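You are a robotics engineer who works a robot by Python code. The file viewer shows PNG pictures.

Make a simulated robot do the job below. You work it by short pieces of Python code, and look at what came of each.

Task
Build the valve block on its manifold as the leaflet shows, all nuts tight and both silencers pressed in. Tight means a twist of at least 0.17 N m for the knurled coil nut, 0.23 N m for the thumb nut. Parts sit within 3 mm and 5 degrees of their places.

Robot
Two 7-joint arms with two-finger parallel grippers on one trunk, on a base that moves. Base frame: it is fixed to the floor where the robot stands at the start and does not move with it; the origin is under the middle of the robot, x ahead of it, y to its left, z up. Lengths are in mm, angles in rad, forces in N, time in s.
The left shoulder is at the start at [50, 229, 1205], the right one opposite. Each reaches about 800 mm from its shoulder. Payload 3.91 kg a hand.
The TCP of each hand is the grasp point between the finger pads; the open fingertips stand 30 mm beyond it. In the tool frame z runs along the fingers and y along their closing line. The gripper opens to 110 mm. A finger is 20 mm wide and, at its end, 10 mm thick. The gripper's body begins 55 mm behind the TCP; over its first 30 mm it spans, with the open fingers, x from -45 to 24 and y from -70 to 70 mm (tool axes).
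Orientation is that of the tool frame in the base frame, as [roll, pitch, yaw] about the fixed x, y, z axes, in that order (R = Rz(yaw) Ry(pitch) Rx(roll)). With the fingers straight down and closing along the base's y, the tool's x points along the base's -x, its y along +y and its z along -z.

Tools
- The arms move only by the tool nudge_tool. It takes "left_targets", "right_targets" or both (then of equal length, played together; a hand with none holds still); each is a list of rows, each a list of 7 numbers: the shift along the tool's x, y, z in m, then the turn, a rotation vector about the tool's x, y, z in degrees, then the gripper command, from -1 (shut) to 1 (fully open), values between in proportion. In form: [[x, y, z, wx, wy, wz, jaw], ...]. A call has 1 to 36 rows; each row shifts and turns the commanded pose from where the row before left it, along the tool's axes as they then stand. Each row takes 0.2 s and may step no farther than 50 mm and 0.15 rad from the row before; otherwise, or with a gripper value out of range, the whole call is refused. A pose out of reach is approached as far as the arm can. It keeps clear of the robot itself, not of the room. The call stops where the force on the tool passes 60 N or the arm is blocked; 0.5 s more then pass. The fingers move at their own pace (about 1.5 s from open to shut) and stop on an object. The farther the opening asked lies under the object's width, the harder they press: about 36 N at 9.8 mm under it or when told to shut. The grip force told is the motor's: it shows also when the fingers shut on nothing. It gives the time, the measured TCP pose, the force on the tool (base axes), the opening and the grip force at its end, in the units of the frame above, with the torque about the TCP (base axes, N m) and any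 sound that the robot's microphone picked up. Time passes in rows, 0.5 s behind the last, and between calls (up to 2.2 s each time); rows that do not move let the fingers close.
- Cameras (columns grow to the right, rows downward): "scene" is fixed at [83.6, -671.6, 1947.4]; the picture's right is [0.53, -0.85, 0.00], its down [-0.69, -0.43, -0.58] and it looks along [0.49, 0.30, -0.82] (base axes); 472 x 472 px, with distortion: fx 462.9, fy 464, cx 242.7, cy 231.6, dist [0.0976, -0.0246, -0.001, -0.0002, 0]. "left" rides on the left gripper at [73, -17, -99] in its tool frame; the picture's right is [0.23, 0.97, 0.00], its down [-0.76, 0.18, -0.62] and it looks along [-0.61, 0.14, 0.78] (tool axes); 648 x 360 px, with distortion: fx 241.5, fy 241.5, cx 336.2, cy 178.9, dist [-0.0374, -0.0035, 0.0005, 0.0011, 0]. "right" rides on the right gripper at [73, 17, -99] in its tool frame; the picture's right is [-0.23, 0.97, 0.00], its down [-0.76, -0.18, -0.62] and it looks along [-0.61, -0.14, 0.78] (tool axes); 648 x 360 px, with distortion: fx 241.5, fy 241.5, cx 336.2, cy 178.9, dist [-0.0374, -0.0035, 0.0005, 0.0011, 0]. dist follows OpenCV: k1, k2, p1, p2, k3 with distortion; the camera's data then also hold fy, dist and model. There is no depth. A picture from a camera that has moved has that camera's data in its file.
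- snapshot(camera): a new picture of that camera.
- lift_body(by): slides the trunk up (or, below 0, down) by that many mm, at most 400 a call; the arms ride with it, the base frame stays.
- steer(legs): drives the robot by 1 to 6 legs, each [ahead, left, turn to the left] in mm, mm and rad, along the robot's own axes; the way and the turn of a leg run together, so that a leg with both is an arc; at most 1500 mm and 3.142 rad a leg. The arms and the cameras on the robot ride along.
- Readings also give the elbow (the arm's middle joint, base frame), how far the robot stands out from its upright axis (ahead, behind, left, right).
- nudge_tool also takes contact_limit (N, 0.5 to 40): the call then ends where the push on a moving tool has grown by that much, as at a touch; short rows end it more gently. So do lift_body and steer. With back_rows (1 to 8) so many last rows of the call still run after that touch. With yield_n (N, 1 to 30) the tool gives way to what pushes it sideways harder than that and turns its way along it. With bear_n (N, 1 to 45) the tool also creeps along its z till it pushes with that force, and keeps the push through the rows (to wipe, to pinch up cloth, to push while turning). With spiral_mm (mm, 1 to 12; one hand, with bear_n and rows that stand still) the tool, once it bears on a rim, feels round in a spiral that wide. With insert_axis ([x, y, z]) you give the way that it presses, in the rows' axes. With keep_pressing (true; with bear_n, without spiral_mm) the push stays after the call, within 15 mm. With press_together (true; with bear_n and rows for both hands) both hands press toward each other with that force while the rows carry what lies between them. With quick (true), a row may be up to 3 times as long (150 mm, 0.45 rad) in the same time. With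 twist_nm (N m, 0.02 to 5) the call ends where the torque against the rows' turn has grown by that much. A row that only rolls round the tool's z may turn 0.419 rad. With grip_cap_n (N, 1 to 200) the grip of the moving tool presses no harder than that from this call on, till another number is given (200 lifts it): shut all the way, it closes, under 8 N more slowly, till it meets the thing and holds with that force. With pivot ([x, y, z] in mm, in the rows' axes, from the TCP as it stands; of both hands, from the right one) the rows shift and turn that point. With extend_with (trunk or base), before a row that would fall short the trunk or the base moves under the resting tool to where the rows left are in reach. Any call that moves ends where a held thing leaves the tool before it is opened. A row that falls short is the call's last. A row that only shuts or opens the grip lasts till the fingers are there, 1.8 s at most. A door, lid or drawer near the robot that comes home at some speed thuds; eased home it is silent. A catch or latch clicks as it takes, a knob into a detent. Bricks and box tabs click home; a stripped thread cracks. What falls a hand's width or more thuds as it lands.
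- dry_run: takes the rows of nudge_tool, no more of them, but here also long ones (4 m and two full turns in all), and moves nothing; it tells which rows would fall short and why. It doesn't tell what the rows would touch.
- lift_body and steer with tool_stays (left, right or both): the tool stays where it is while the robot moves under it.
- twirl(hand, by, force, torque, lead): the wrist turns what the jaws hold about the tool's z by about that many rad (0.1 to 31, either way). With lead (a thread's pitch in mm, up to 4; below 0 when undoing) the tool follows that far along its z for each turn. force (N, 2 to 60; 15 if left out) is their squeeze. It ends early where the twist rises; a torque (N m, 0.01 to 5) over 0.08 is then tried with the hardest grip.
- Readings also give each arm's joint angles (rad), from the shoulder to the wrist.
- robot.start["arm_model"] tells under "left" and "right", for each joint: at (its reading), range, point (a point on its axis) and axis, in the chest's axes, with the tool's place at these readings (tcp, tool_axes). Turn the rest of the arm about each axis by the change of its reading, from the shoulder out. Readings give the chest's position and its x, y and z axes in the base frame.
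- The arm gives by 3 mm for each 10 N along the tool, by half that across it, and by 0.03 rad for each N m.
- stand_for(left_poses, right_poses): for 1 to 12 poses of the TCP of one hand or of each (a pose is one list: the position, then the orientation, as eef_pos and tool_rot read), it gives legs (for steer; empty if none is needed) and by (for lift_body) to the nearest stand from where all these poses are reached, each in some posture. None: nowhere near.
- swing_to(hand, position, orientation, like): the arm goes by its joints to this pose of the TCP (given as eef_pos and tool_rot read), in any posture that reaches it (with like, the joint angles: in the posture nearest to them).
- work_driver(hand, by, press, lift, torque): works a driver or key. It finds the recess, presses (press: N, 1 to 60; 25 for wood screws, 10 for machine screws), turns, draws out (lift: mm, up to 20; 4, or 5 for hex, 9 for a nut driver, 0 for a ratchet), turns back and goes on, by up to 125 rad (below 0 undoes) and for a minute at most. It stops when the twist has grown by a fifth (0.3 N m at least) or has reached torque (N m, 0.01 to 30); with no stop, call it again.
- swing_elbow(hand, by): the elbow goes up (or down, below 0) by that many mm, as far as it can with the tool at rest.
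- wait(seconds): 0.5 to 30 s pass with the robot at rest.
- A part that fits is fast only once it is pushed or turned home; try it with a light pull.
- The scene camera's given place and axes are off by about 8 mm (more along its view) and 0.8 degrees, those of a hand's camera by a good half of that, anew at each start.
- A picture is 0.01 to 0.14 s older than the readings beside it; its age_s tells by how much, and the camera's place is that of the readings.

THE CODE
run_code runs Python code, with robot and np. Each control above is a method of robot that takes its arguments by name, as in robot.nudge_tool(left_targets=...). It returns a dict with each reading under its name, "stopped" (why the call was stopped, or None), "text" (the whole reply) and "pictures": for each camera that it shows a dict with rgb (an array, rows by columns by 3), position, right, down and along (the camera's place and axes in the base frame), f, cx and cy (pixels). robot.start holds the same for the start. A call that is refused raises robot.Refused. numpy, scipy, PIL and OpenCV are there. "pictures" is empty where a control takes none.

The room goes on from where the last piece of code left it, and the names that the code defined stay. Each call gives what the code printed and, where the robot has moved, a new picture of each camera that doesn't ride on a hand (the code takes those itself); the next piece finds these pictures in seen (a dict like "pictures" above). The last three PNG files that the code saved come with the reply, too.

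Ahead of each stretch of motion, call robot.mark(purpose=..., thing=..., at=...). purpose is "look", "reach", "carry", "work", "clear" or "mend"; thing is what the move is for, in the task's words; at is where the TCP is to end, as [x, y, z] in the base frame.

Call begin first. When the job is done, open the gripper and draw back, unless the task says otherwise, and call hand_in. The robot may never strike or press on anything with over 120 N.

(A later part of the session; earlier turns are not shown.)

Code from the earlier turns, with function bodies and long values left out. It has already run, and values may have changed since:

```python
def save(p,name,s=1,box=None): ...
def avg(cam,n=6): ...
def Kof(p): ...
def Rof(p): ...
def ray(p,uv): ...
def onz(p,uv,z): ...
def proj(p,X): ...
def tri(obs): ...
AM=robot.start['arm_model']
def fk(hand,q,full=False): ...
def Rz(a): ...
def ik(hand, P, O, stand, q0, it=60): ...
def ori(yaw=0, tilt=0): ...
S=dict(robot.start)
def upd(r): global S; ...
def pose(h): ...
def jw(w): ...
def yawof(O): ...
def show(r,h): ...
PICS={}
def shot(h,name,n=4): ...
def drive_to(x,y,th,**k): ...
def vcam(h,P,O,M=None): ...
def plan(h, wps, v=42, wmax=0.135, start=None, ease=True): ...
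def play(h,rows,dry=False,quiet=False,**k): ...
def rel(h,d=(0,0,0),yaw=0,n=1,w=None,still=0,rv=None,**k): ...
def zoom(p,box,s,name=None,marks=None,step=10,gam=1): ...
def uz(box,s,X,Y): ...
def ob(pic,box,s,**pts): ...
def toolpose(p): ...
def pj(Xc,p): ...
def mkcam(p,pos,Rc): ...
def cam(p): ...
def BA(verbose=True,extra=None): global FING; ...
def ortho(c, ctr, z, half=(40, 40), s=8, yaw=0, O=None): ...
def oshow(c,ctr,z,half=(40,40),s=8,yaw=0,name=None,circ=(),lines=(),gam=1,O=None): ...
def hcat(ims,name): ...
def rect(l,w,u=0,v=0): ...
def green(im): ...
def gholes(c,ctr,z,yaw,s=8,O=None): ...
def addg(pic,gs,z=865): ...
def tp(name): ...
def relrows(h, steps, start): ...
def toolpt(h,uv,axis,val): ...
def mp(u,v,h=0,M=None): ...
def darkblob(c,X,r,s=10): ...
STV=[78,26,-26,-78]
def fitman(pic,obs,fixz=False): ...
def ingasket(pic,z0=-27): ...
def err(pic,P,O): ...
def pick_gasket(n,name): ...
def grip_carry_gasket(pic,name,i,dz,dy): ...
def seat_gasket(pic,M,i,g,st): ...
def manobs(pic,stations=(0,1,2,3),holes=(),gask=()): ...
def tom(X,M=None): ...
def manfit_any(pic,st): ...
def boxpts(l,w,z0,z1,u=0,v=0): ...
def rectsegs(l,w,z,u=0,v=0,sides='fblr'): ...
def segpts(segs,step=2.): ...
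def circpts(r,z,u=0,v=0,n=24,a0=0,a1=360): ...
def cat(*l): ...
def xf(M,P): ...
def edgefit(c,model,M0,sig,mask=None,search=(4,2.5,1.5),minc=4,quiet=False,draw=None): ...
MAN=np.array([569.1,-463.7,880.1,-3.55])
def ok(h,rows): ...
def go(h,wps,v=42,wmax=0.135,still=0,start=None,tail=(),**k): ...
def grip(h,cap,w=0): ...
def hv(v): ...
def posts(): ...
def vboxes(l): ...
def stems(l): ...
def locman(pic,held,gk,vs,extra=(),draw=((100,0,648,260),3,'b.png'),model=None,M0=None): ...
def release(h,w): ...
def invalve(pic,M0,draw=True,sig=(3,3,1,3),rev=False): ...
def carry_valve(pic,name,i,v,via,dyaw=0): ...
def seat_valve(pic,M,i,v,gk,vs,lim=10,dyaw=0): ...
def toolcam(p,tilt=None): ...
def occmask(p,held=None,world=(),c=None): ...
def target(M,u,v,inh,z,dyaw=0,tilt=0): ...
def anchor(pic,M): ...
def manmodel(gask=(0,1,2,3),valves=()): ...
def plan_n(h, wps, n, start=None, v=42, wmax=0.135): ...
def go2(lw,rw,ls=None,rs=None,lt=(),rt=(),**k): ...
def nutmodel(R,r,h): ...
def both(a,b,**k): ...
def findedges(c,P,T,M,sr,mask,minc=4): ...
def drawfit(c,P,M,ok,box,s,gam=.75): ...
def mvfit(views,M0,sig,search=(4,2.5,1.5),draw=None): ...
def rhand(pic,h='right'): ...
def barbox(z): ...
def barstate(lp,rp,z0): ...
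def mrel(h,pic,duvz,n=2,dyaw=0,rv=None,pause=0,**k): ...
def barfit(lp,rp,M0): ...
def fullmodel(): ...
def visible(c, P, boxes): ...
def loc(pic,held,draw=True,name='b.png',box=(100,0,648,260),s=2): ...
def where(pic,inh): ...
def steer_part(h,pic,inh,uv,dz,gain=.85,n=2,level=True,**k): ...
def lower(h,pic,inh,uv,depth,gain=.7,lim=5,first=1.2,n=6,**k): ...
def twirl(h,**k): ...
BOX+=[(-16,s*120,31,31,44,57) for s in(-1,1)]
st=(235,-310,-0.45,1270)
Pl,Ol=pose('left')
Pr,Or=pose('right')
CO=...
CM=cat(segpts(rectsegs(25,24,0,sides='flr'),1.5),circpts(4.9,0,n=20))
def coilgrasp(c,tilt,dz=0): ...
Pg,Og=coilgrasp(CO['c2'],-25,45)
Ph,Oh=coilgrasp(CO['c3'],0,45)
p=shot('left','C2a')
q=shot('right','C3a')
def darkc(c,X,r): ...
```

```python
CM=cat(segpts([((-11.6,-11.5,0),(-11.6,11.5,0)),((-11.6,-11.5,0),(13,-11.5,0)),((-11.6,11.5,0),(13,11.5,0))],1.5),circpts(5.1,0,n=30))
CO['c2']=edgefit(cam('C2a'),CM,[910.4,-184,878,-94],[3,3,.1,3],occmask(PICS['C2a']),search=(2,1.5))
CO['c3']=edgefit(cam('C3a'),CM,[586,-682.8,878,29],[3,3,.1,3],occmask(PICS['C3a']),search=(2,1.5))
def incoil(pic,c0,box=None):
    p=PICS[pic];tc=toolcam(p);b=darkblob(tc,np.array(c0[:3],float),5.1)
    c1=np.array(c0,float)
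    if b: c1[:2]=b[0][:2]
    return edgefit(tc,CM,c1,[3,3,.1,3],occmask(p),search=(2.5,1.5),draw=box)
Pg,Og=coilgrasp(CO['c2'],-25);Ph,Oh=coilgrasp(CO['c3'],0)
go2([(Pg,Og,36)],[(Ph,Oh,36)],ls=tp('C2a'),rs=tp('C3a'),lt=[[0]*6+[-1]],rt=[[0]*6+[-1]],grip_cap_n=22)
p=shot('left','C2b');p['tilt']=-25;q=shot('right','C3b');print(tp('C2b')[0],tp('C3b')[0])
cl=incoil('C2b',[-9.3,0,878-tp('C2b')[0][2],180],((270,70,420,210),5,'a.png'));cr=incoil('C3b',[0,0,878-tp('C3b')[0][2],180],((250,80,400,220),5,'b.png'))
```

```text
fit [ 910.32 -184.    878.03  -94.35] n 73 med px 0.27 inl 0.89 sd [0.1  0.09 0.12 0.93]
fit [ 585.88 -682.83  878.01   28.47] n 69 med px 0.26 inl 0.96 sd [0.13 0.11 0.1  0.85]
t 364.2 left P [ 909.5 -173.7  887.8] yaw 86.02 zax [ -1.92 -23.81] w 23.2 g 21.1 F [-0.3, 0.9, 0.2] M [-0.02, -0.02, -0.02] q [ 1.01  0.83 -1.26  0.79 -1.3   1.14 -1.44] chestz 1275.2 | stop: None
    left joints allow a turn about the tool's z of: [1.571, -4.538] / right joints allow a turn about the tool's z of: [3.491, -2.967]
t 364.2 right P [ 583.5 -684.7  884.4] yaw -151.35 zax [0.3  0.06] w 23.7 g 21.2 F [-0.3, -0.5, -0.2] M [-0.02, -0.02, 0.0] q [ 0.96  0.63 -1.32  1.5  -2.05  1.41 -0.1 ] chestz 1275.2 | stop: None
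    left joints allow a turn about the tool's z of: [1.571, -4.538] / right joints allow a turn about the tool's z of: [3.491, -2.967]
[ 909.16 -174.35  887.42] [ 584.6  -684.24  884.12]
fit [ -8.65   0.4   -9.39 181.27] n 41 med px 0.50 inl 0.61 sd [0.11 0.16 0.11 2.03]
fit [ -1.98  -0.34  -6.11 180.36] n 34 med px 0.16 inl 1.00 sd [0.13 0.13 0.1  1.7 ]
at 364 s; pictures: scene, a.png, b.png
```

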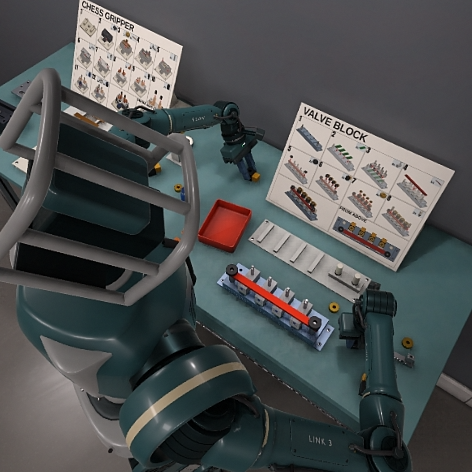

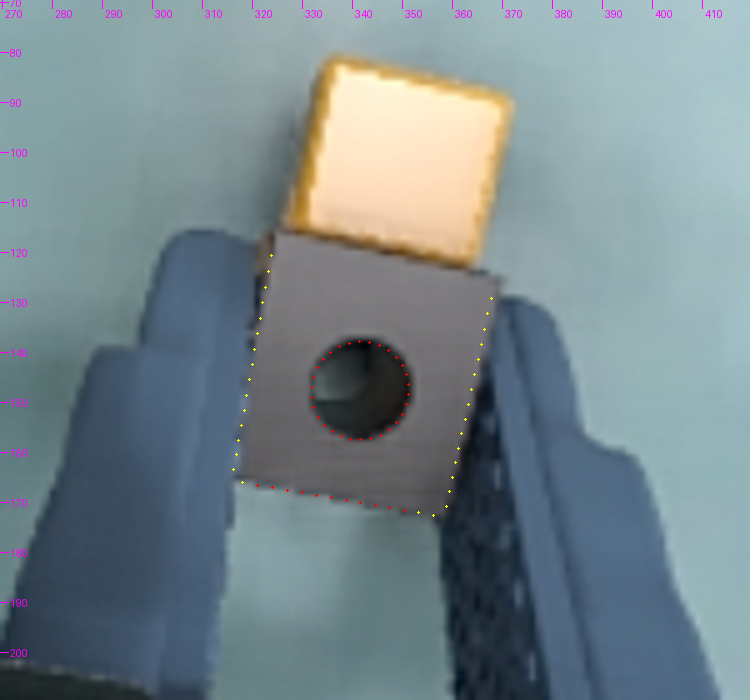

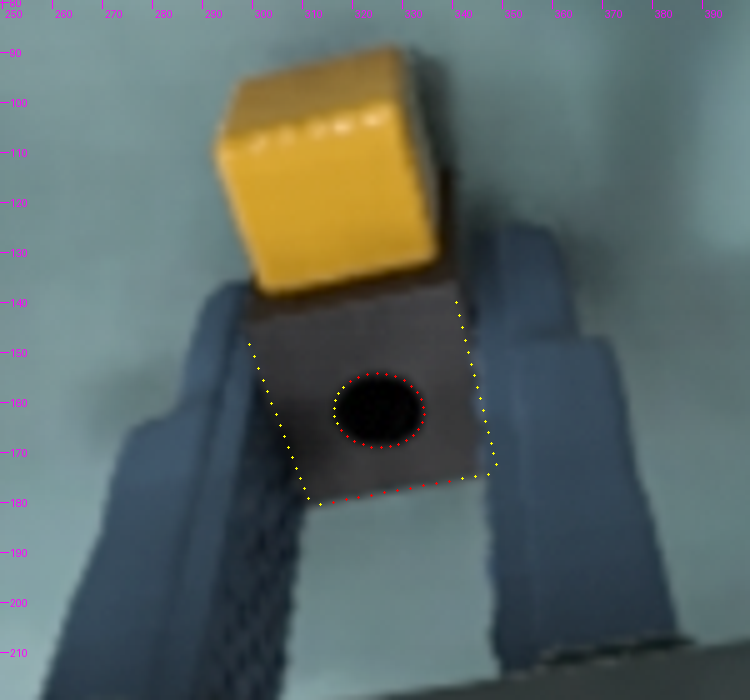

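```python
cl=np.array([cl[0],.2,cl[2],0]);cr=np.array([cr[0],-.15,cr[2],0])
Pl_,Ol_=target(MAN,14,78,cl,MAN[2]+70+4+28-cl[2],180,-24.6);Pr_,Or_=target(MAN,14,-78,cr,MAN[2]+70+4+28-cr[2],180,0)
robot.mark(purpose='carry',thing='first two coils',at=[Pl_[0],Pl_[1],949.5])
Pl,Ol=pose('left');Pr,Or=pose('right')
go2([(Pl+[-3,6,45],None),((800,-200,1005),ori(115,-24.6)),(Pl_+[40,40,25],ori(168,-24.6)),(Pl_,Ol_)],[(Pr+[0,0,60],None),((583,-640,1005),ori(-170)),(Pr_+[0,-15,15],Or_),(Pr_,Or_)],ls=tp('C2b'),rs=tp('C3b'))
def hc(c): return [boxpts(44,25,c[2]-29,c[2]+1,c[0]-9,0)]
p=shot('left','C2c');p['tilt']=-24.6;q=shot('right','C3c')
loc('C2c',hc(cl),name='a.png',box=(150,30,600,280),s=3);where('C2c',cl-[0,0,28,0]);loc('C3c',hc(cr),box=(50,0,500,250),s=3);where('C3c',cr-[0,0,28,0])
```

```text
t 367.6 left P [ 576.3 -385.8  987.9] yaw 176.32 zax [24.04 -1.57] w 23.2 g 20.9 F [-0.3, -1.0, 0.7] M [-0.01, 0.02, 0.02] q [ 1.18  0.45 -1.66  2.23 -2.37  1.82  2.13] chestz 1275.3 | stop: None
    left joints allow a turn about the tool's z of: [5.76, -1.047] / right joints allow a turn about the tool's z of: [2.269, -4.014]
t 367.6 right P [ 577.2 -542.8  988.6] yaw 176.50 zax [-0.05  0.15] w 23.7 g 21.1 F [0.3, -1.2, -0.4] M [-0.01, 0.02, 0.0] q [ 1.04  0.43 -1.25  1.81 -2.02  1.75  0.88] chestz 1275.3 | stop: None
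    left joints allow a turn about the tool's z of: [5.76, -1.047] / right joints allow a turn about the tool's z of: [2.269, -4.014]
mv [ 569.59 -465.48  878.92   -3.56] [257] med 0.22 inl 0.89 sd [0.06 0.11 0.16 0.04]
part at [10.6  79.48 71.88] TCP h 109.2 yaw 179.84 lean [24.09 -0.13]
mv [ 569.42 -463.29  879.     -3.58] [277] med 0.22 inl 0.87 sd [0.07 0.1  0.15 0.04]
part at [ 14.06 -78.56  75.93] TCP h 110.0 yaw 180.06 lean [-0.13  0.07]
at 368 s; pictures: scene, a.png, b.png
```

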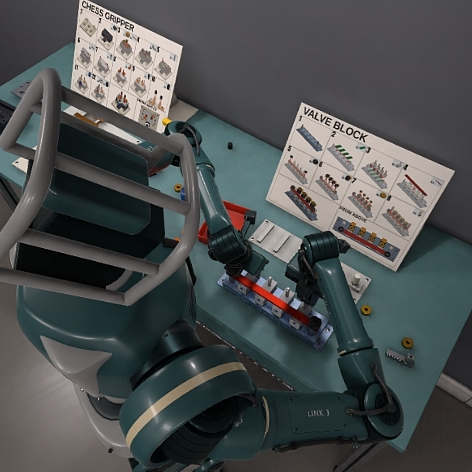

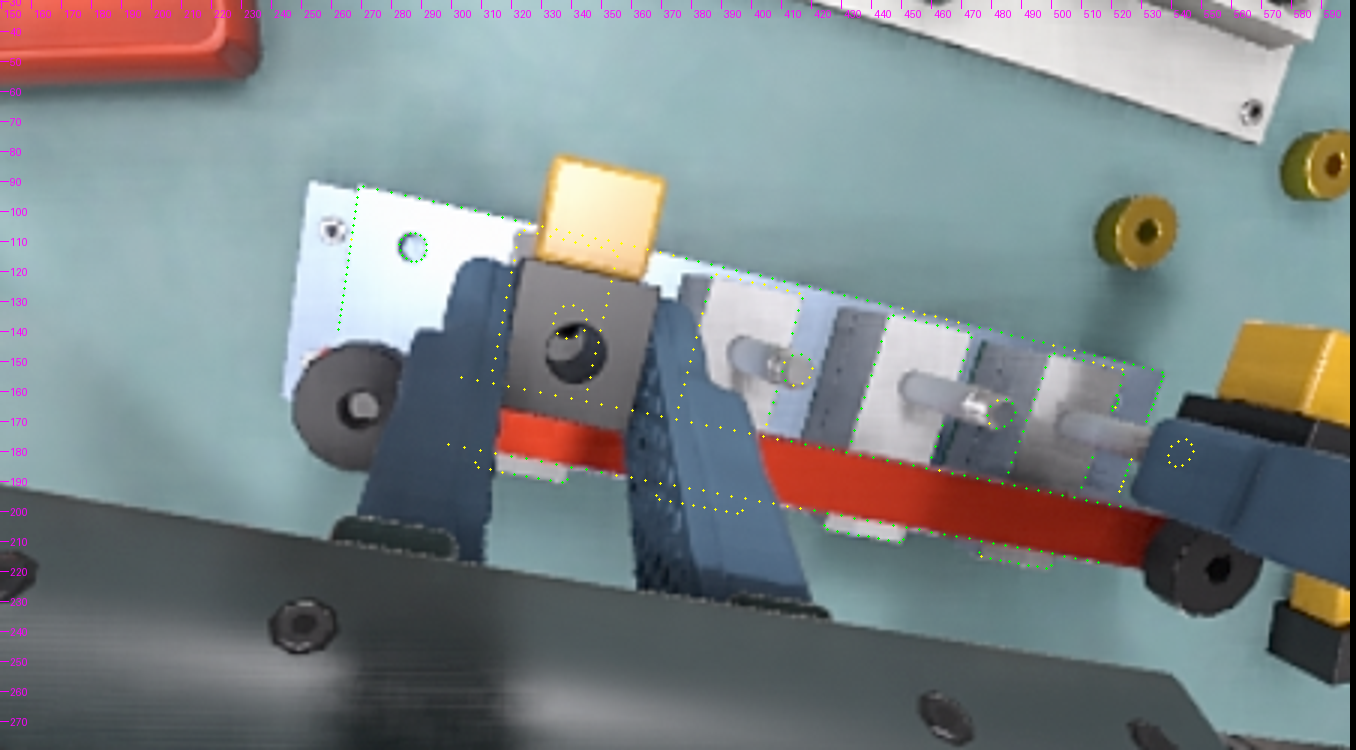

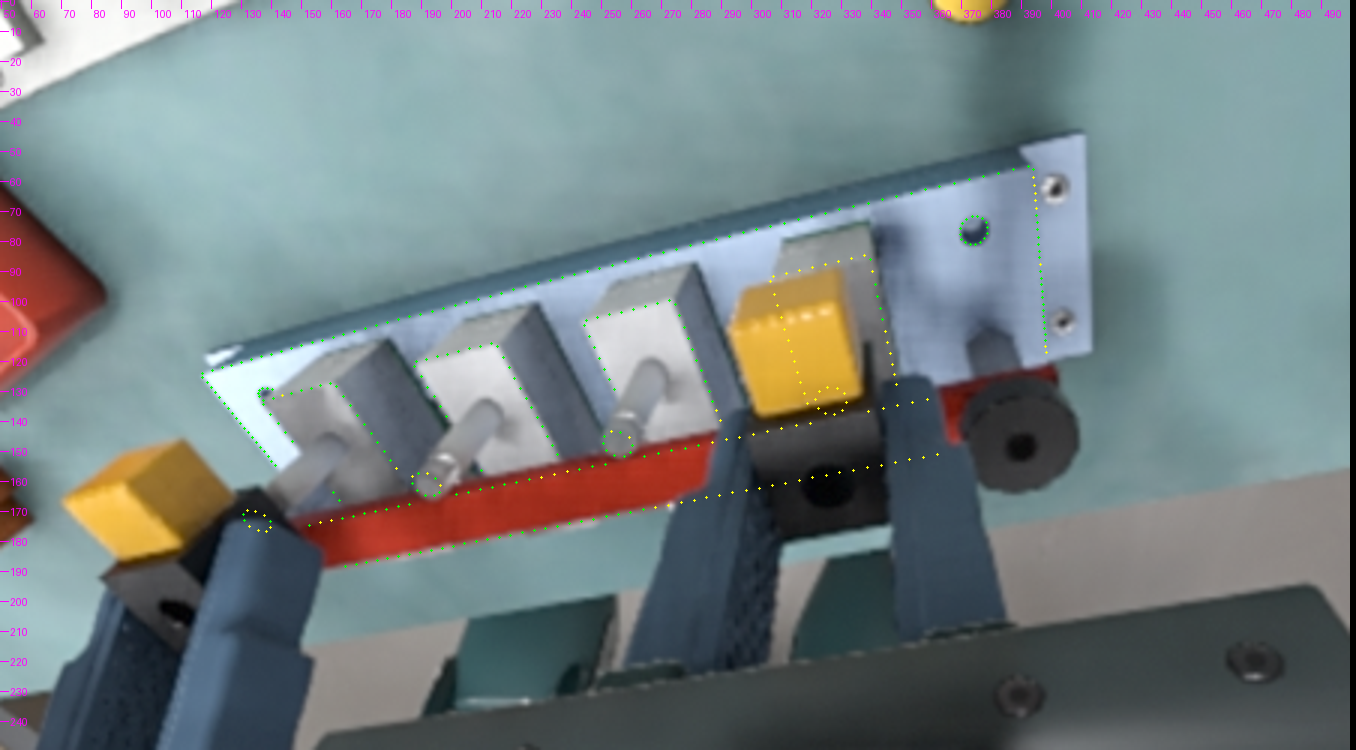

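```python
clb=cl-[0,0,28,0];crb=cr-[0,0,28,0]
steer_part('left','C2c',clb,(14,78),0.5,gain=.85)
p=shot('left','C2d');p['tilt']=-24.6;loc('C2d',hc(cl),False);X=where('C2d',clb)
if np.hypot(X[0]-14,X[1]-78)<1.2:
    lower('left','C2d',clb,(14,78),X[2]-32+2,lim=6,n=9,first=1)
    p=shot('left','C2e');p['tilt']=-24.6;loc('C2e',hc(cl),name='a.png',box=(200,50,500,250),s=3);where('C2e',clb)
shot('right','C3d');loc('C3d',hc(cr),False);X=where('C3d',crb)
lower('right','C3d',crb,(14,-78),X[2]-32+2,lim=6,n=9,first=2)
shot('right','C3e');loc('C3e',hc(cr),box=(150,30,450,230),s=3);where('C3e',crb)
```

```text
part at [10.6  79.48 71.88] TCP h 109.2 yaw 179.84 lean [24.09 -0.13]
t 368.3 left P [ 580.  -385.9  987.9] yaw 176.09 zax [23.93 -1.65] w 23.2 g 21.3 F [0.0, 0.0, -0.7] M [0.0, 0.01, -0.02] q [ 1.24  0.45 -1.71  2.23 -2.34  1.78  2.15] chestz 1275.5 | stop: None
    left joints allow a turn about the tool's z of: [5.76, -1.047]
mv [ 569.89 -464.64  877.88   -3.62] [265] med 0.23 inl 0.87 sd [0.06 0.11 0.17 0.05]
part at [13.77 78.52 72.61] TCP h 110.0 yaw 179.73 lean [24.07 -0.12]
part at [13.77 78.52 72.61] TCP h 110.0 yaw 179.73 lean [24.07 -0.12]
t 371.1 left P [ 581.5 -385.6  949.4] yaw 176.09 zax [23.83 -1.65] w 23.2 g 21.3 F [-2.7, 0.5, 0.7] M [0.04, 0.03, 0.0] q [ 1.23  0.43 -1.83  2.16 -2.4   1.68  2.19] chestz 1274.3 | stop: stopped in row 10 (left hand): the force on the tool changed by as much as was asked; the commanded pose now lies on the row's line, as far along as the tool got
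    left joints allow a turn about the tool's z of: [5.76, -1.222] / stopped in row 10 (left hand): the force on the tool changed by as much as was asked; the commanded pose now lies on the row's line, as far along as the tool got
mv [ 569.5  -464.57  879.48   -3.57] [281] med 0.29 inl 0.89 sd [0.05 0.09 0.11 0.04]
part at [14.79 78.05 33.07] TCP h 70.4 yaw 179.65 lean [23.95 -0.16]
mv [ 569.27 -463.36  878.95   -3.59] [233] med 0.28 inl 0.84 sd [0.09 0.12 0.21 0.05]
part at [ 13.73 -78.76  76.18] TCP h 110.3 yaw 180.09 lean [-0.13  0.08]
part at [ 13.73 -78.76  76.18] TCP h 110.3 yaw 180.09 lean [-0.13  0.08]
t 373.8 right P [ 575.6 -542.1  947.6] yaw 176.50 zax [-0.05  0.15] w 23.7 g 20.9 F [-0.3, -0.3, 0.0] M [-0.03, -0.01, -0.07] q [ 0.98  0.43 -1.3   1.76 -2.09  1.67  0.85] chestz 1274.4 | stop: stopped in row 10 (right hand): the force on the tool changed by as much as was asked; the commanded pose now lies on the row's line, as far along as the tool got
    right joints allow a turn about the tool's z of: [2.443, -4.014] / stopped in row 10 (right hand): the force on the tool changed by as much as was asked; the commanded pose now lies on the row's line, as far along as the tool got
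mv [ 569.18 -463.22  878.96   -3.61] [227] med 0.22 inl 0.89 sd [0.07 0.09 0.13 0.04]
part at [ 13.44 -77.72  33.64] TCP h 67.8 yaw 180.07 lean [-0.09  0.07]
at 374 s; pictures: scene, a.png, b.png
```

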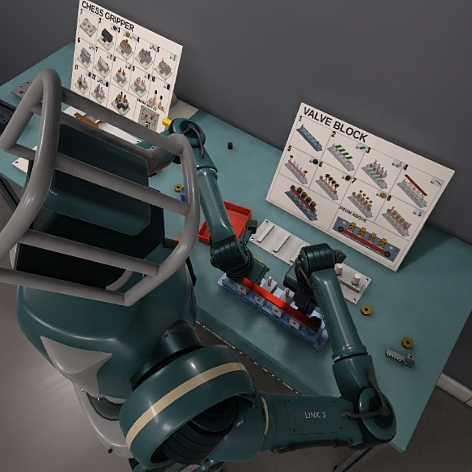

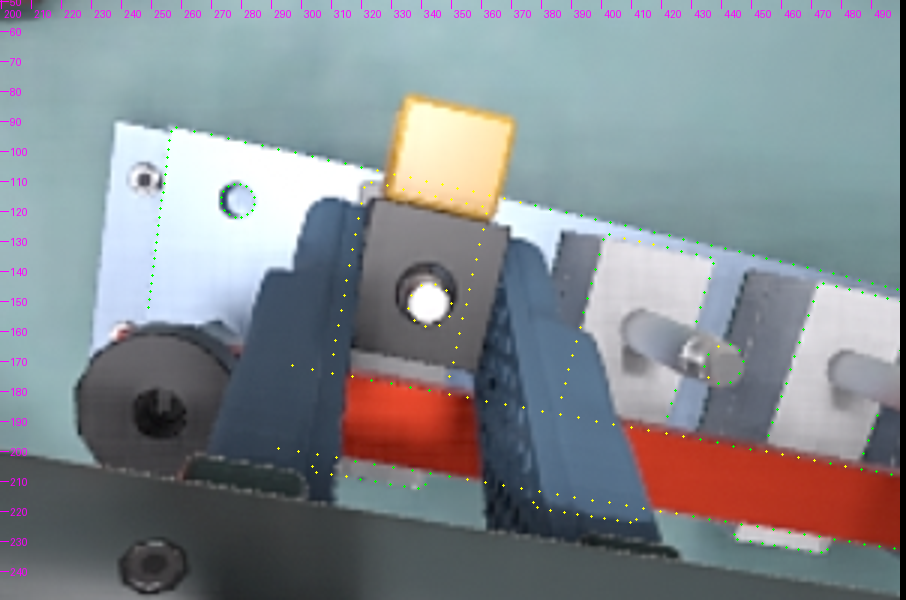

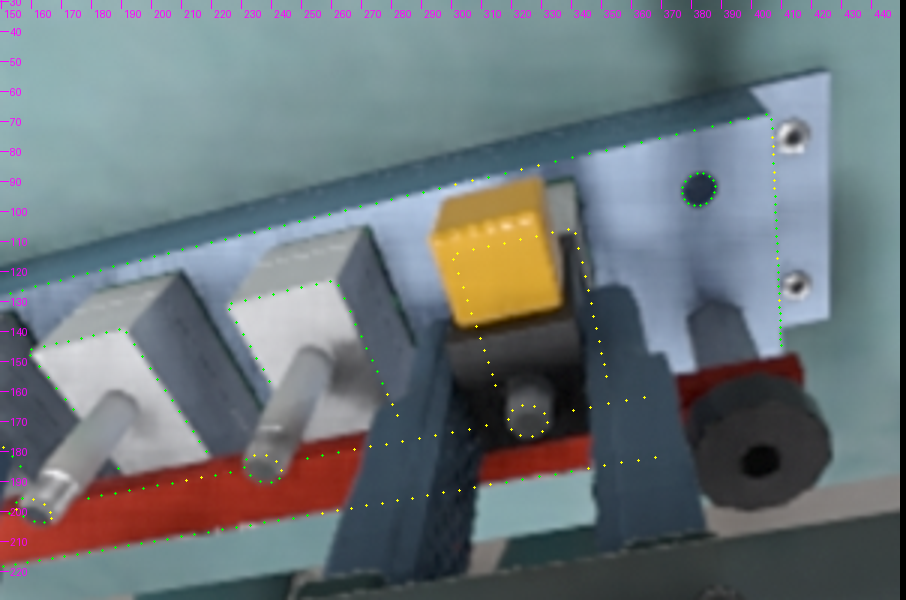

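```python
both([[0]*6+[jw(33)]],[[0]*6+[jw(33)]])
Pl,Ol=pose('left');Pr,Or=pose('right')
robot.mark(purpose='reach',thing='other two coils',at=[752,94,886])
Pg,Og=coilgrasp(CO['c1'],-25,45);Ph,Oh=coilgrasp(CO['c4'],0,45)
go2([(Pl+[0,0,42],None,34),((660,-290,1010),ori(165,-20),40),((740,-50,1000),ori(140,-22)),(Pg+[0,-10,30],Og),(Pg,Og)],[(Pr+[0,0,42],None,34),((555,-620,1000),ori(-175),40),(Ph+[5,15,35],Oh),(Ph,Oh)])
p=shot('left','C1a');p['tilt']=-25;q=shot('right','C4a')
def fitcoil(pic,c0,draw):
    c=cam(pic);b=darkblob(c,np.array([c0[0],c0[1],878.]),5.1);c1=np.array([c0[0],c0[1],878,c0[3]])
    if b: c1[:2]=b[0][:2]
    return edgefit(c,CM,c1,[3,3,.1,4],occmask(PICS[pic]),search=(3,2,1.5),draw=draw)
CO['c1']=fitcoil('C1a',CO['c1'],((260,50,420,190),5,'a.png'));CO['c4']=fitcoil('C4a',CO['c4'],((250,50,410,190),5,'b.png'))
```

```text
t 374.4 left P [ 581.5 -385.6  949.5] yaw 176.07 zax [23.93 -1.72] w 33.3 g 0.1 F [-0.6, -0.2, -0.2] M [0.02, 0.04, 0.0] q [ 1.23  0.43 -1.83  2.16 -2.4   1.68  2.19] chestz 1274.4 | stop: None
    left joints allow a turn about the tool's z of: [5.76, -1.222] / right joints allow a turn about the tool's z of: [2.443, -4.014]
t 374.4 right P [ 577.1 -541.7  946.4] yaw 176.50 zax [-0.05  0.15] w 33.6 g 0.0 F [0.0, 0.2, 0.4] M [-0.02, 0.01, -0.01] q [ 0.98  0.43 -1.3   1.76 -2.09  1.67  0.85] chestz 1274.4 | stop: None
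    left joints allow a turn about the tool's z of: [5.76, -1.222] / right joints allow a turn about the tool's z of: [2.443, -4.014]
t 378.0 left P [736.5 107.6 927.8] yaw 133.12 zax [ 16.48 -17.64] w 39.9 g 0.0 F [0.0, -0.8, 0.6] M [0.0, 0.0, -0.04] q [ 1.54  1.9  -2.13  1.59 -1.15  0.69 -0.97] chestz 1276.1 | stop: None
    left joints allow a turn about the tool's z of: [2.094, -5.585] / right joints allow a turn about the tool's z of: [3.316, -3.142]
t 378.0 right P [ 496.5 -748.   932.8] yaw -163.73 zax [-0.15  0.11] w 40.6 g 0.2 F [0.3, 0.3, 0.0] M [-0.02, -0.01, 0.02] q [ 0.92  0.99 -1.23  1.8  -1.95  1.45  0.05] chestz 1276.1 | stop: None
    left joints allow a turn about the tool's z of: [2.094, -5.585] / right joints allow a turn about the tool's z of: [3.316, -3.142]
fit [755.95  84.71 878.02 -36.33] n 59 med px 0.27 inl 0.83 sd [0.11 0.11 0.11 1.11]
fit [ 494.72 -745.28  878.     16.11] n 67 med px 0.18 inl 0.99 sd [0.13 0.1  0.1  0.81]
at 378 s; pictures: scene, a.png, b.png
```

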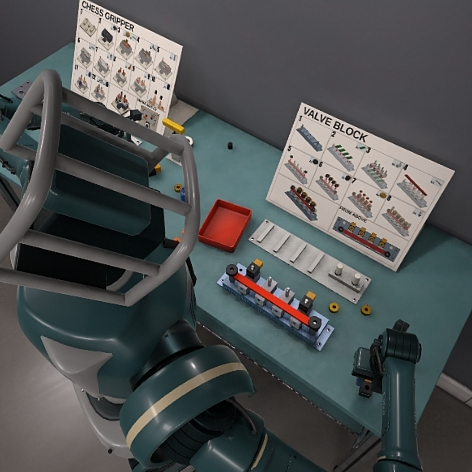

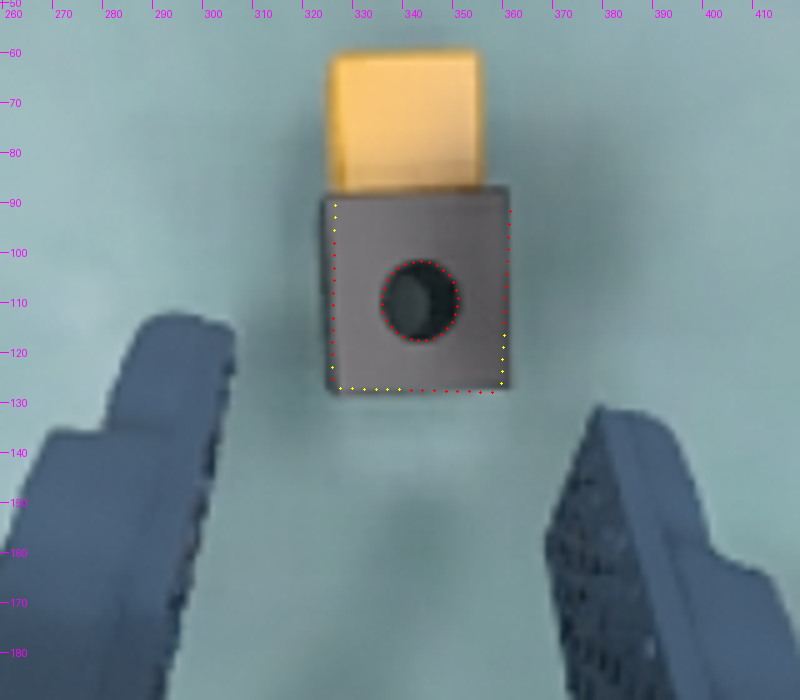

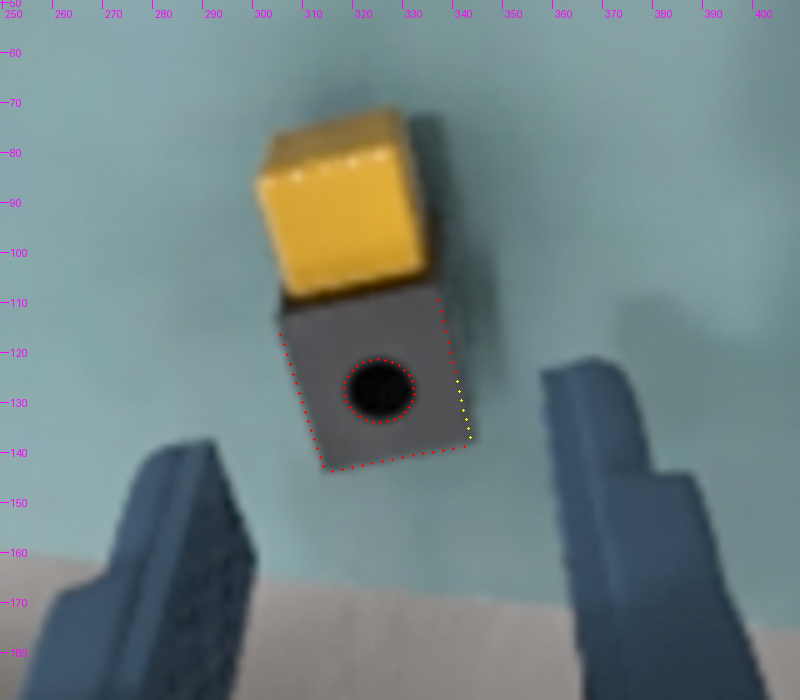

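```python
CO['c1']=fitcoil('C1a',[756,84.7,878,-33.5],None)
Pg,Og=coilgrasp(CO['c1'],-25);Ph,Oh=coilgrasp(CO['c4'],0);Ph[2]+=.5
go2([(Pg,Og,36)],[(Ph,Oh,36)],ls=tp('C1a'),rs=tp('C4a'),lt=[[0]*6+[-1]],rt=[[0]*6+[-1]],grip_cap_n=22)
p=shot('left','C1b');tl=-np.degrees(np.arccos(-tp('C1b')[1][2,2]));p['tilt']=tl;q=shot('right','C4b');print(tl,tp('C1b')[0],tp('C4b')[0])
cl=incoil('C1b',[-9.3,0,878-tp('C1b')[0][2],180]);cr=incoil('C4b',[0,0,878-tp('C4b')[0][2],180])
assert 22<S['left_width']<25 and 22<S['right_width']<25
cl=np.array([cl[0],.2,cl[2],0]);cr=np.array([cr[0],-.15,cr[2],0]);clb=cl-[0,0,28,0];crb=cr-[0,0,28,0]
Pl_,Ol_=target(MAN,14,26,cl,MAN[2]+70+5+28-cl[2],180,tl)
robot.mark(purpose='carry',thing='other two coils',at=[Pl_[0],Pl_[1],949.5])
Pl,Ol=pose('left');Pr,Or=pose('right')
go2([(Pl+[-3,0,50],None),((720,-50,1005),ori(155,tl)),(Pl_+[30,70,28],ori(174,tl)),(Pl_+[3,6,8],Ol_),(Pl_,Ol_)],[(Pr+[0,0,50],None),((560,-640,1005),ori(176.5))],ls=tp('C1b'),rs=tp('C4b'))
def coilbox(i): return [(15.2,STV[i],25.6,23,32,60),(37,STV[i],16,19,36,58)]
BOX+=coilbox(0)+coilbox(3)
p=shot('left','C1c');p['tilt']=tl
loc('C1c',hc(cl),name='a.png',box=(150,30,600,280),s=3);where('C1c',clb)
```

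```text
fit [755.71  84.78 878.04 -31.78] n 74 med px 0.43 inl 0.82 sd [0.11 0.1  0.13 0.84]
t 380.1 left P [747.8  90.2 885.9] yaw 148.14 zax [ 20.75 -12.64] w 23.3 g 18.5 F [-0.4, -0.9, 0.8] M [-0.04, 0.02, -0.04] q [ 1.41  1.77 -2.2   1.62 -1.28  0.38 -0.52] chestz 1276.1 | stop: None
    left joints allow a turn about the tool's z of: [2.443, -3.665] / right joints allow a turn about the tool's z of: [3.491, -3.142]
t 380.1 right P [ 493.7 -746.   885.4] yaw -164.30 zax [-0.02 -0.34] w 23.3 g 19.0 F [-0.2, -0.7, 0.2] M [0.04, -0.01, -0.02] q [ 0.85  0.96 -1.26  1.74 -2.02  1.35  0.05] chestz 1276.1 | stop: None
    left joints allow a turn about the tool's z of: [2.443, -3.665] / right joints allow a turn about the tool's z of: [3.491, -3.142]
-25.09976591217761 [747.86  89.18 885.7 ] [ 493.72 -745.88  886.01]
fit [ -9.58   0.23  -7.68 183.53] n 37 med px 0.29 inl 0.84 sd [0.12 0.11 0.11 2.23]
fit [ -1.6   -0.42  -8.01 180.6 ] n 35 med px 0.18 inl 1.00 sd [0.13 0.13 0.1  1.72]
t 384.0 left P [ 576.5 -436.   992.8] yaw 176.50 zax [24.25 -1.61] w 23.3 g 19.2 F [-0.5, -0.8, -0.6] M [-0.01, -0.01, 0.02] q [ 1.28  0.29 -1.7   2.06 -2.28  1.77  2.16] chestz 1276.2 | stop: None
    left joints allow a turn about the tool's z of: [5.585, -1.047] / right joints allow a turn about the tool's z of: [2.443, -3.665]
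t 384.0 right P [ 559.3 -639.2 1006.8] yaw 176.79 zax [0.13 0.2 ] w 23.3 g 18.7 F [-0.5, 0.2, -0.9] M [0.01, 0.02, 0.0] q [ 1.06  0.68 -1.18  1.85 -1.94  1.72  0.67] chestz 1276.2 | stop: None
    left joints allow a turn about the tool's z of: [5.585, -1.047] / right joints allow a turn about the tool's z of: [2.443, -3.665]
mv [ 570.02 -464.07  880.42   -3.57] [200] med 0.43 inl 0.74 sd [0.08 0.12 0.25 0.06]
part at [14.34 27.87 76.31] TCP h 112.0 yaw 180.04 lean [24.33 -0.12]
at 384 s; pictures: scene, a.png
```

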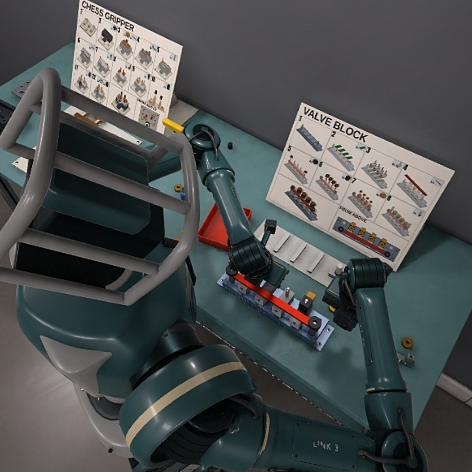

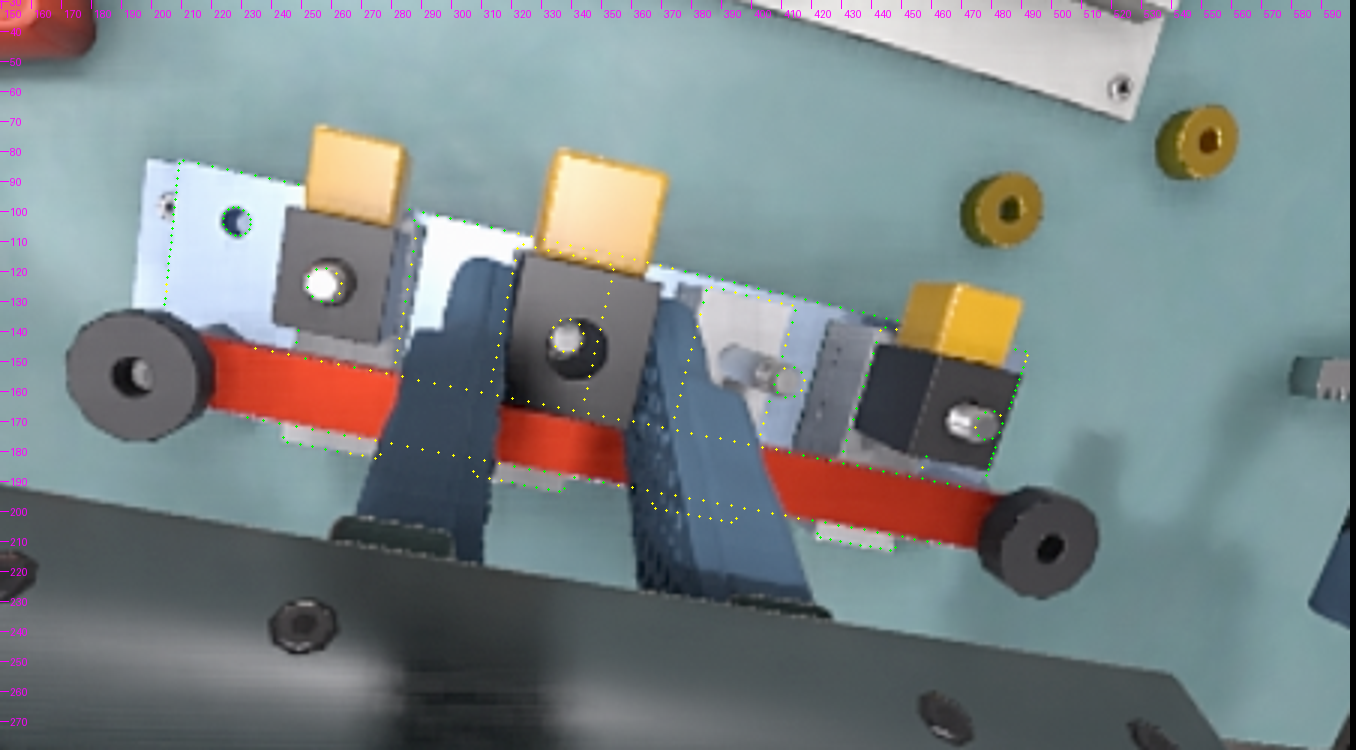

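```python
steer_part('left','C1c',clb,(14,26),-2.5,gain=.7)
p=shot('left','C1d');p['tilt']=tl;loc('C1d',hc(cl),False);X=where('C1d',clb)
if np.hypot(X[0]-14,X[1]-26)<1.2:
    lower('left','C1d',clb,(14,26),X[2]-32+2,lim=6,n=9,first=1)
    p=shot('left','C1e');p['tilt']=tl;loc('C1e',hc(cl),name='a.png',box=(150,50,550,280),s=3);where('C1e',clb)
```

```text
part at [14.34 27.87 76.31] TCP h 112.0 yaw 180.04 lean [24.33 -0.12]
t 384.9 left P [ 575.9 -437.5  988.6] yaw 176.50 zax [24.25 -1.61] w 23.3 g 18.7 F [0.3, 0.8, -1.7] M [0.0, -0.01, -0.01] q [ 1.27  0.28 -1.71  2.06 -2.29  1.77  2.16] chestz 1276.1 | stop: None
    left joints allow a turn about the tool's z of: [5.585, -1.047]
mv [ 570.1  -463.28  878.44   -3.6 ] [195] med 0.33 inl 0.77 sd [0.07 0.1  0.2  0.05]
part at [14.32 25.78 75.29] TCP h 111.0 yaw 180.04 lean [24.33 -0.16]
part at [14.32 25.78 75.29] TCP h 111.0 yaw 180.04 lean [24.33 -0.16]
t 387.6 left P [ 575.8 -437.9  948.6] yaw 176.40 zax [23.94 -1.48] w 23.3 g 19.1 F [0.0, 0.9, 1.0] M [0.0, -0.05, 0.02] q [ 1.21  0.28 -1.77  1.99 -2.37  1.7   2.16] chestz 1276.1 | stop: stopped in row 10 (left hand): the force on the tool changed by as much as was asked; the commanded pose now lies on the row's line, as far along as the tool got
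    left joints allow a turn about the tool's z of: [5.76, -1.222] / stopped in row 10 (left hand): the force on the tool changed by as much as was asked; the commanded pose now lies on the row's line, as far along as the tool got
mv [ 569.57 -463.86  879.     -3.63] [196] med 0.30 inl 0.82 sd [0.05 0.08 0.14 0.04]
part at [13.8  25.84 34.15] TCP h 69.9 yaw 180.03 lean [24.08  0.07]
at 388 s; pictures: scene, a.png
```

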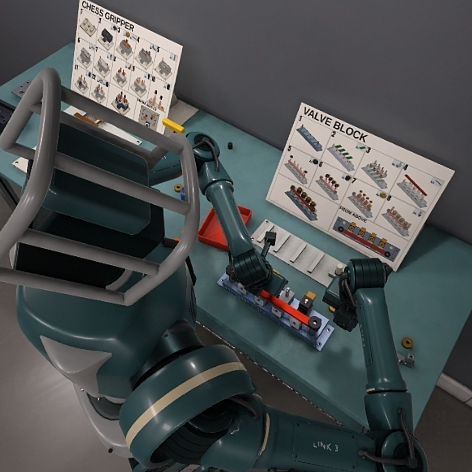

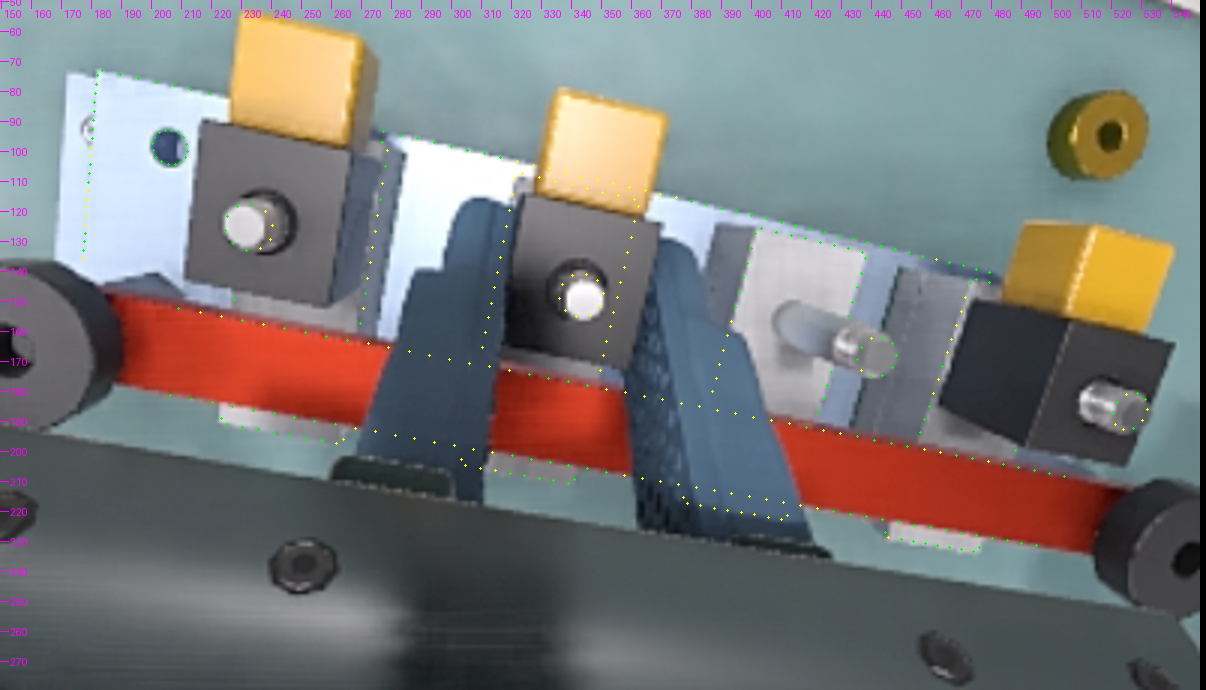

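```python
release('left',33);BOX+=coilbox(1)
Pl,Ol=pose('left');Pr,Or=pose('right')
Pr_,Or_=target(MAN,14,-26,cr,MAN[2]+70+5+28-cr[2],180,0)
robot.mark(purpose='carry',thing='last coil',at=[Pr_[0],Pr_[1],948])
go2([(Pl+[0,0,42],None,34),((640,-320,1010),ori(160,-15),38),((740,-80,985),ori(108,0)),((751.6,-28,950),ori(100)),((751.6,-25,915),ori(100))],[(Pr+[2,8,0],None),(Pr_+[-2,-30,14],Or_),(Pr_,Or_)],rs=None)
p=shot('left','N1a');q=shot('right','C4c')
loc('C4c',hc(cr),box=(50,0,500,250),s=3);where('C4c',crb)
NC=cat(circpts(12.5,0,n=40),circpts(4.5,0,n=20))
N1=edgefit(cam(p),NC,[751.6,-25,858.5,100],[3,3,.3,.01],occmask(p),search=(5,3,1.5),draw=((290,70,390,160),8,'a.png'))
```

```text
t 392.0 left P [752.9 -25.2 913.7] yaw 99.84 zax [0.34 0.23] w 37.5 g 0.0 F [-0.6, -0.3, 0.8] M [-0.02, -0.03, 0.03] q [ 1.22  1.49 -1.76  1.75 -1.72  1.04 -0.64] chestz 1276.9 | stop: None
    left joints allow a turn about the tool's z of: [2.269, -3.491] / right joints allow a turn about the tool's z of: [2.094, -4.014]
t 392.0 right P [ 580.  -491.4  989.3] yaw 176.22 zax [0.06 0.03] w 23.3 g 18.9 F [-0.2, 1.0, -1.2] M [0.01, 0.0, 0.03] q [ 1.09  0.31 -1.35  1.79 -2.    1.72  1.01] chestz 1276.9 | stop: None
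    left joints allow a turn about the tool's z of: [2.269, -3.491] / right joints allow a turn about the tool's z of: [2.094, -4.014]
mv [ 569.02 -462.82  879.12   -3.68] [204] med 0.26 inl 0.84 sd [0.09 0.09 0.2  0.05]
part at [ 14.79 -28.26  74.02] TCP h 110.0 yaw 179.83 lean [ 0.01 -0.03]
fit [749.4  -22.37 853.64 100.  ] n 60 med px 0.20 inl 1.00 sd [0.2  0.4  0.94 0.01]
at 392 s; pictures: scene, b.png, a.png
```

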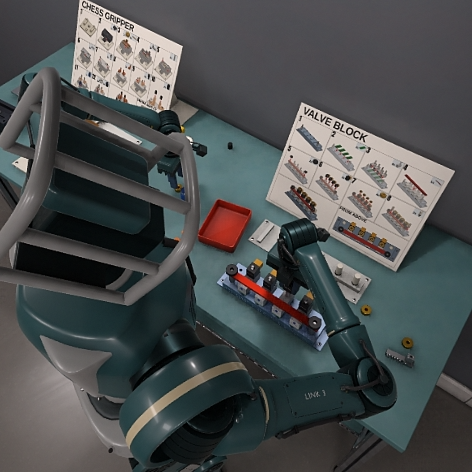

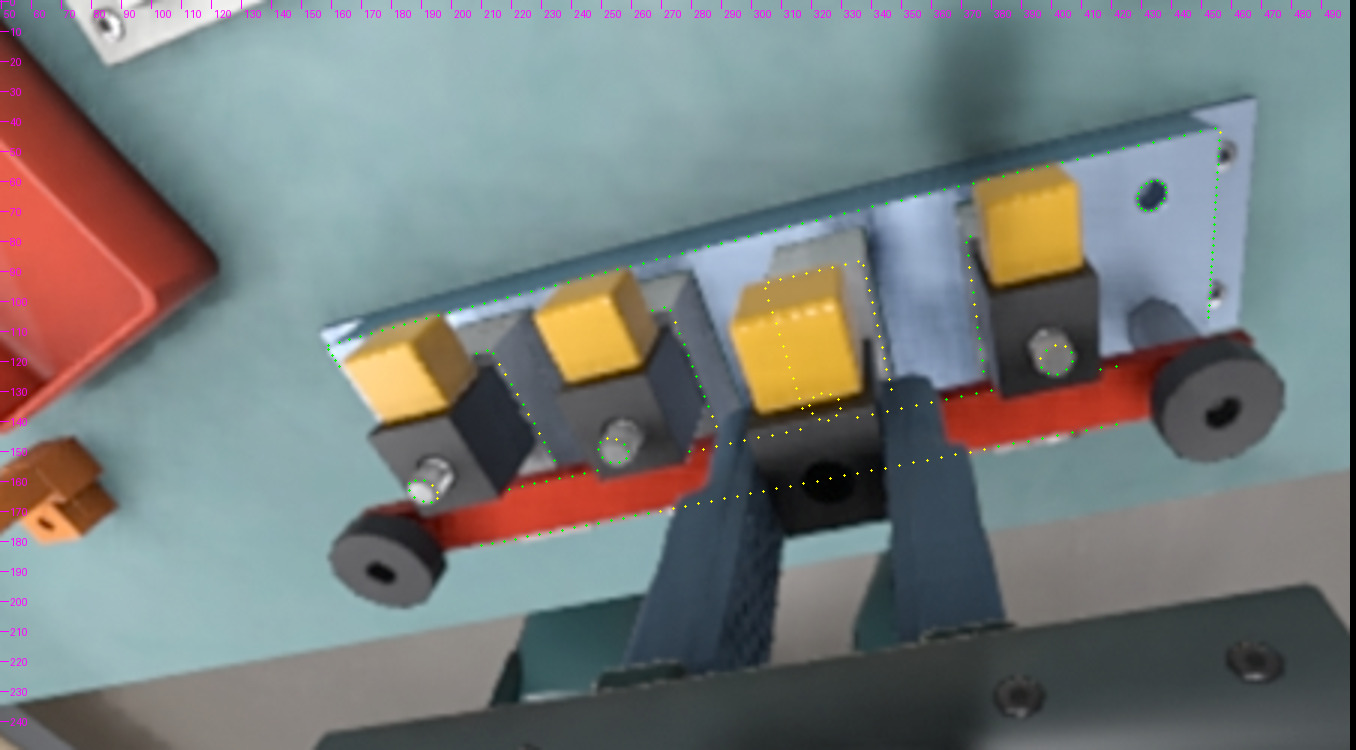

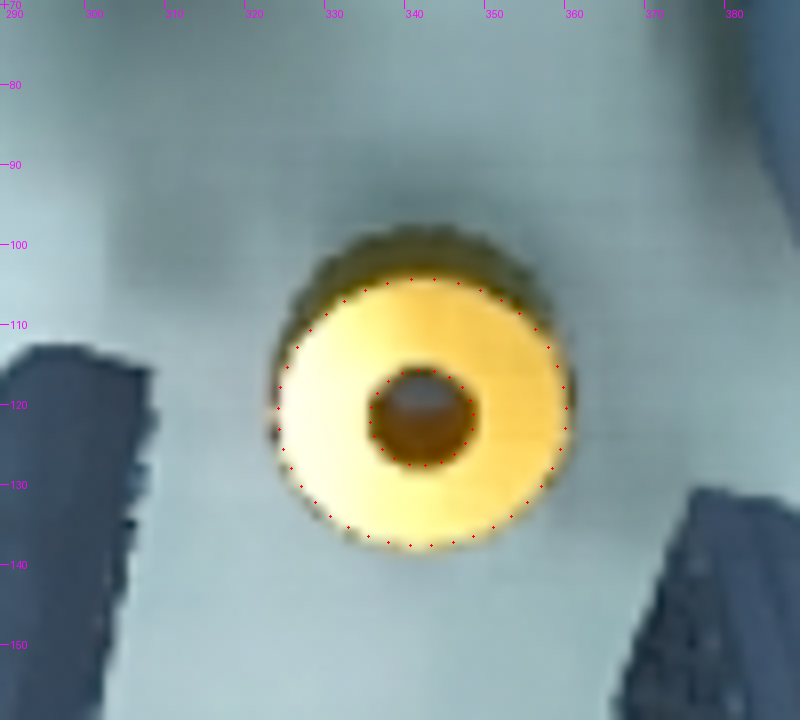

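```python
import inspect
print(pose('left'),pose('right'))
print(cr,crb)
print(S.keys())
```

```text
(array([752.9, -25.2, 913.7]), array([[ 0.17, -0.99,  0.01],
       [-0.99, -0.17,  0.  ],
       [-0.  , -0.01, -1.  ]])) (array([ 580. , -491.4,  989.3]), array([[ 1.  , -0.07,  0.  ],
       [-0.07, -1.  ,  0.  ],
       [ 0.  , -0.  , -1.  ]]))
[-1.6  -0.15 -8.01  0.  ] [ -1.6   -0.15 -36.01   0.  ]
dict_keys(['stopped', 'text', 'time', 'left_eef_pos', 'left_tool_rot', 'left_ft_force', 'left_wrist_torque', 'left_width', 'left_grip_force', 'left_joint angles', 'left_elbow', 'right_eef_pos', 'right_tool_rot', 'right_ft_force', 'right_wrist_torque', 'right_width', 'right_grip_force', 'right_joint angles', 'right_elbow', 'trunk travel left (down, up)', 'robot x, y, heading', 'stands out', 'chest position', 'chest axes', 'pictures', 'arm_model', "left joints allow a turn about the tool's z of", 'stopped in row 4 (left hand)', 'stopped in row 6 (left hand)', 'left_mean force', 'right_mean force', 'left hand out of reach, approached as far as the arm can', 'cut short', 'stopped in row 7 (left hand)', "right joints allow a turn about the tool's z of", 'stopped in row 8 (right hand)', 'the right tool went since the first touch', 'fingers rolled', 'strokes', 'stopped in row 7 (right hand)', 'stopped in row 10 (left hand)', 'stopped in row 10 (right hand)'])
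at 392 s; pictures: none, as the robot has not moved
```

```python
robot.mark(purpose='carry',thing='coil',at=[float(x) for x in mp(14,-26,69)])
steer_part('right','C4c',crb,(14,-26),-0.5,gain=.75)
shot('right','C4d');loc('C4d',hc(cr),True);X=where('C4d',crb)
```

```text
part at [ 14.79 -28.26  74.02] TCP h 110.0 yaw 179.83 lean [ 0.01 -0.03]
t 392.6 right P [ 580.4 -490.3  989. ] yaw 176.22 zax [0.06 0.03] w 23.3 g 19.2 F [0.6, 0.1, 0.0] M [-0.01, 0.0, -0.02] q [ 1.09  0.31 -1.35  1.79 -2.01  1.72  1.02] chestz 1276.9 | stop: None
    right joints allow a turn about the tool's z of: [2.094, -4.014]
mv [ 569.8  -463.39  879.53   -3.61] [203] med 0.23 inl 0.88 sd [0.08 0.08 0.16 0.05]
part at [ 13.27 -26.02  73.71] TCP h 109.7 yaw 179.83 lean [ 0.01 -0.01]
at 393 s; pictures: scene, b.png
```

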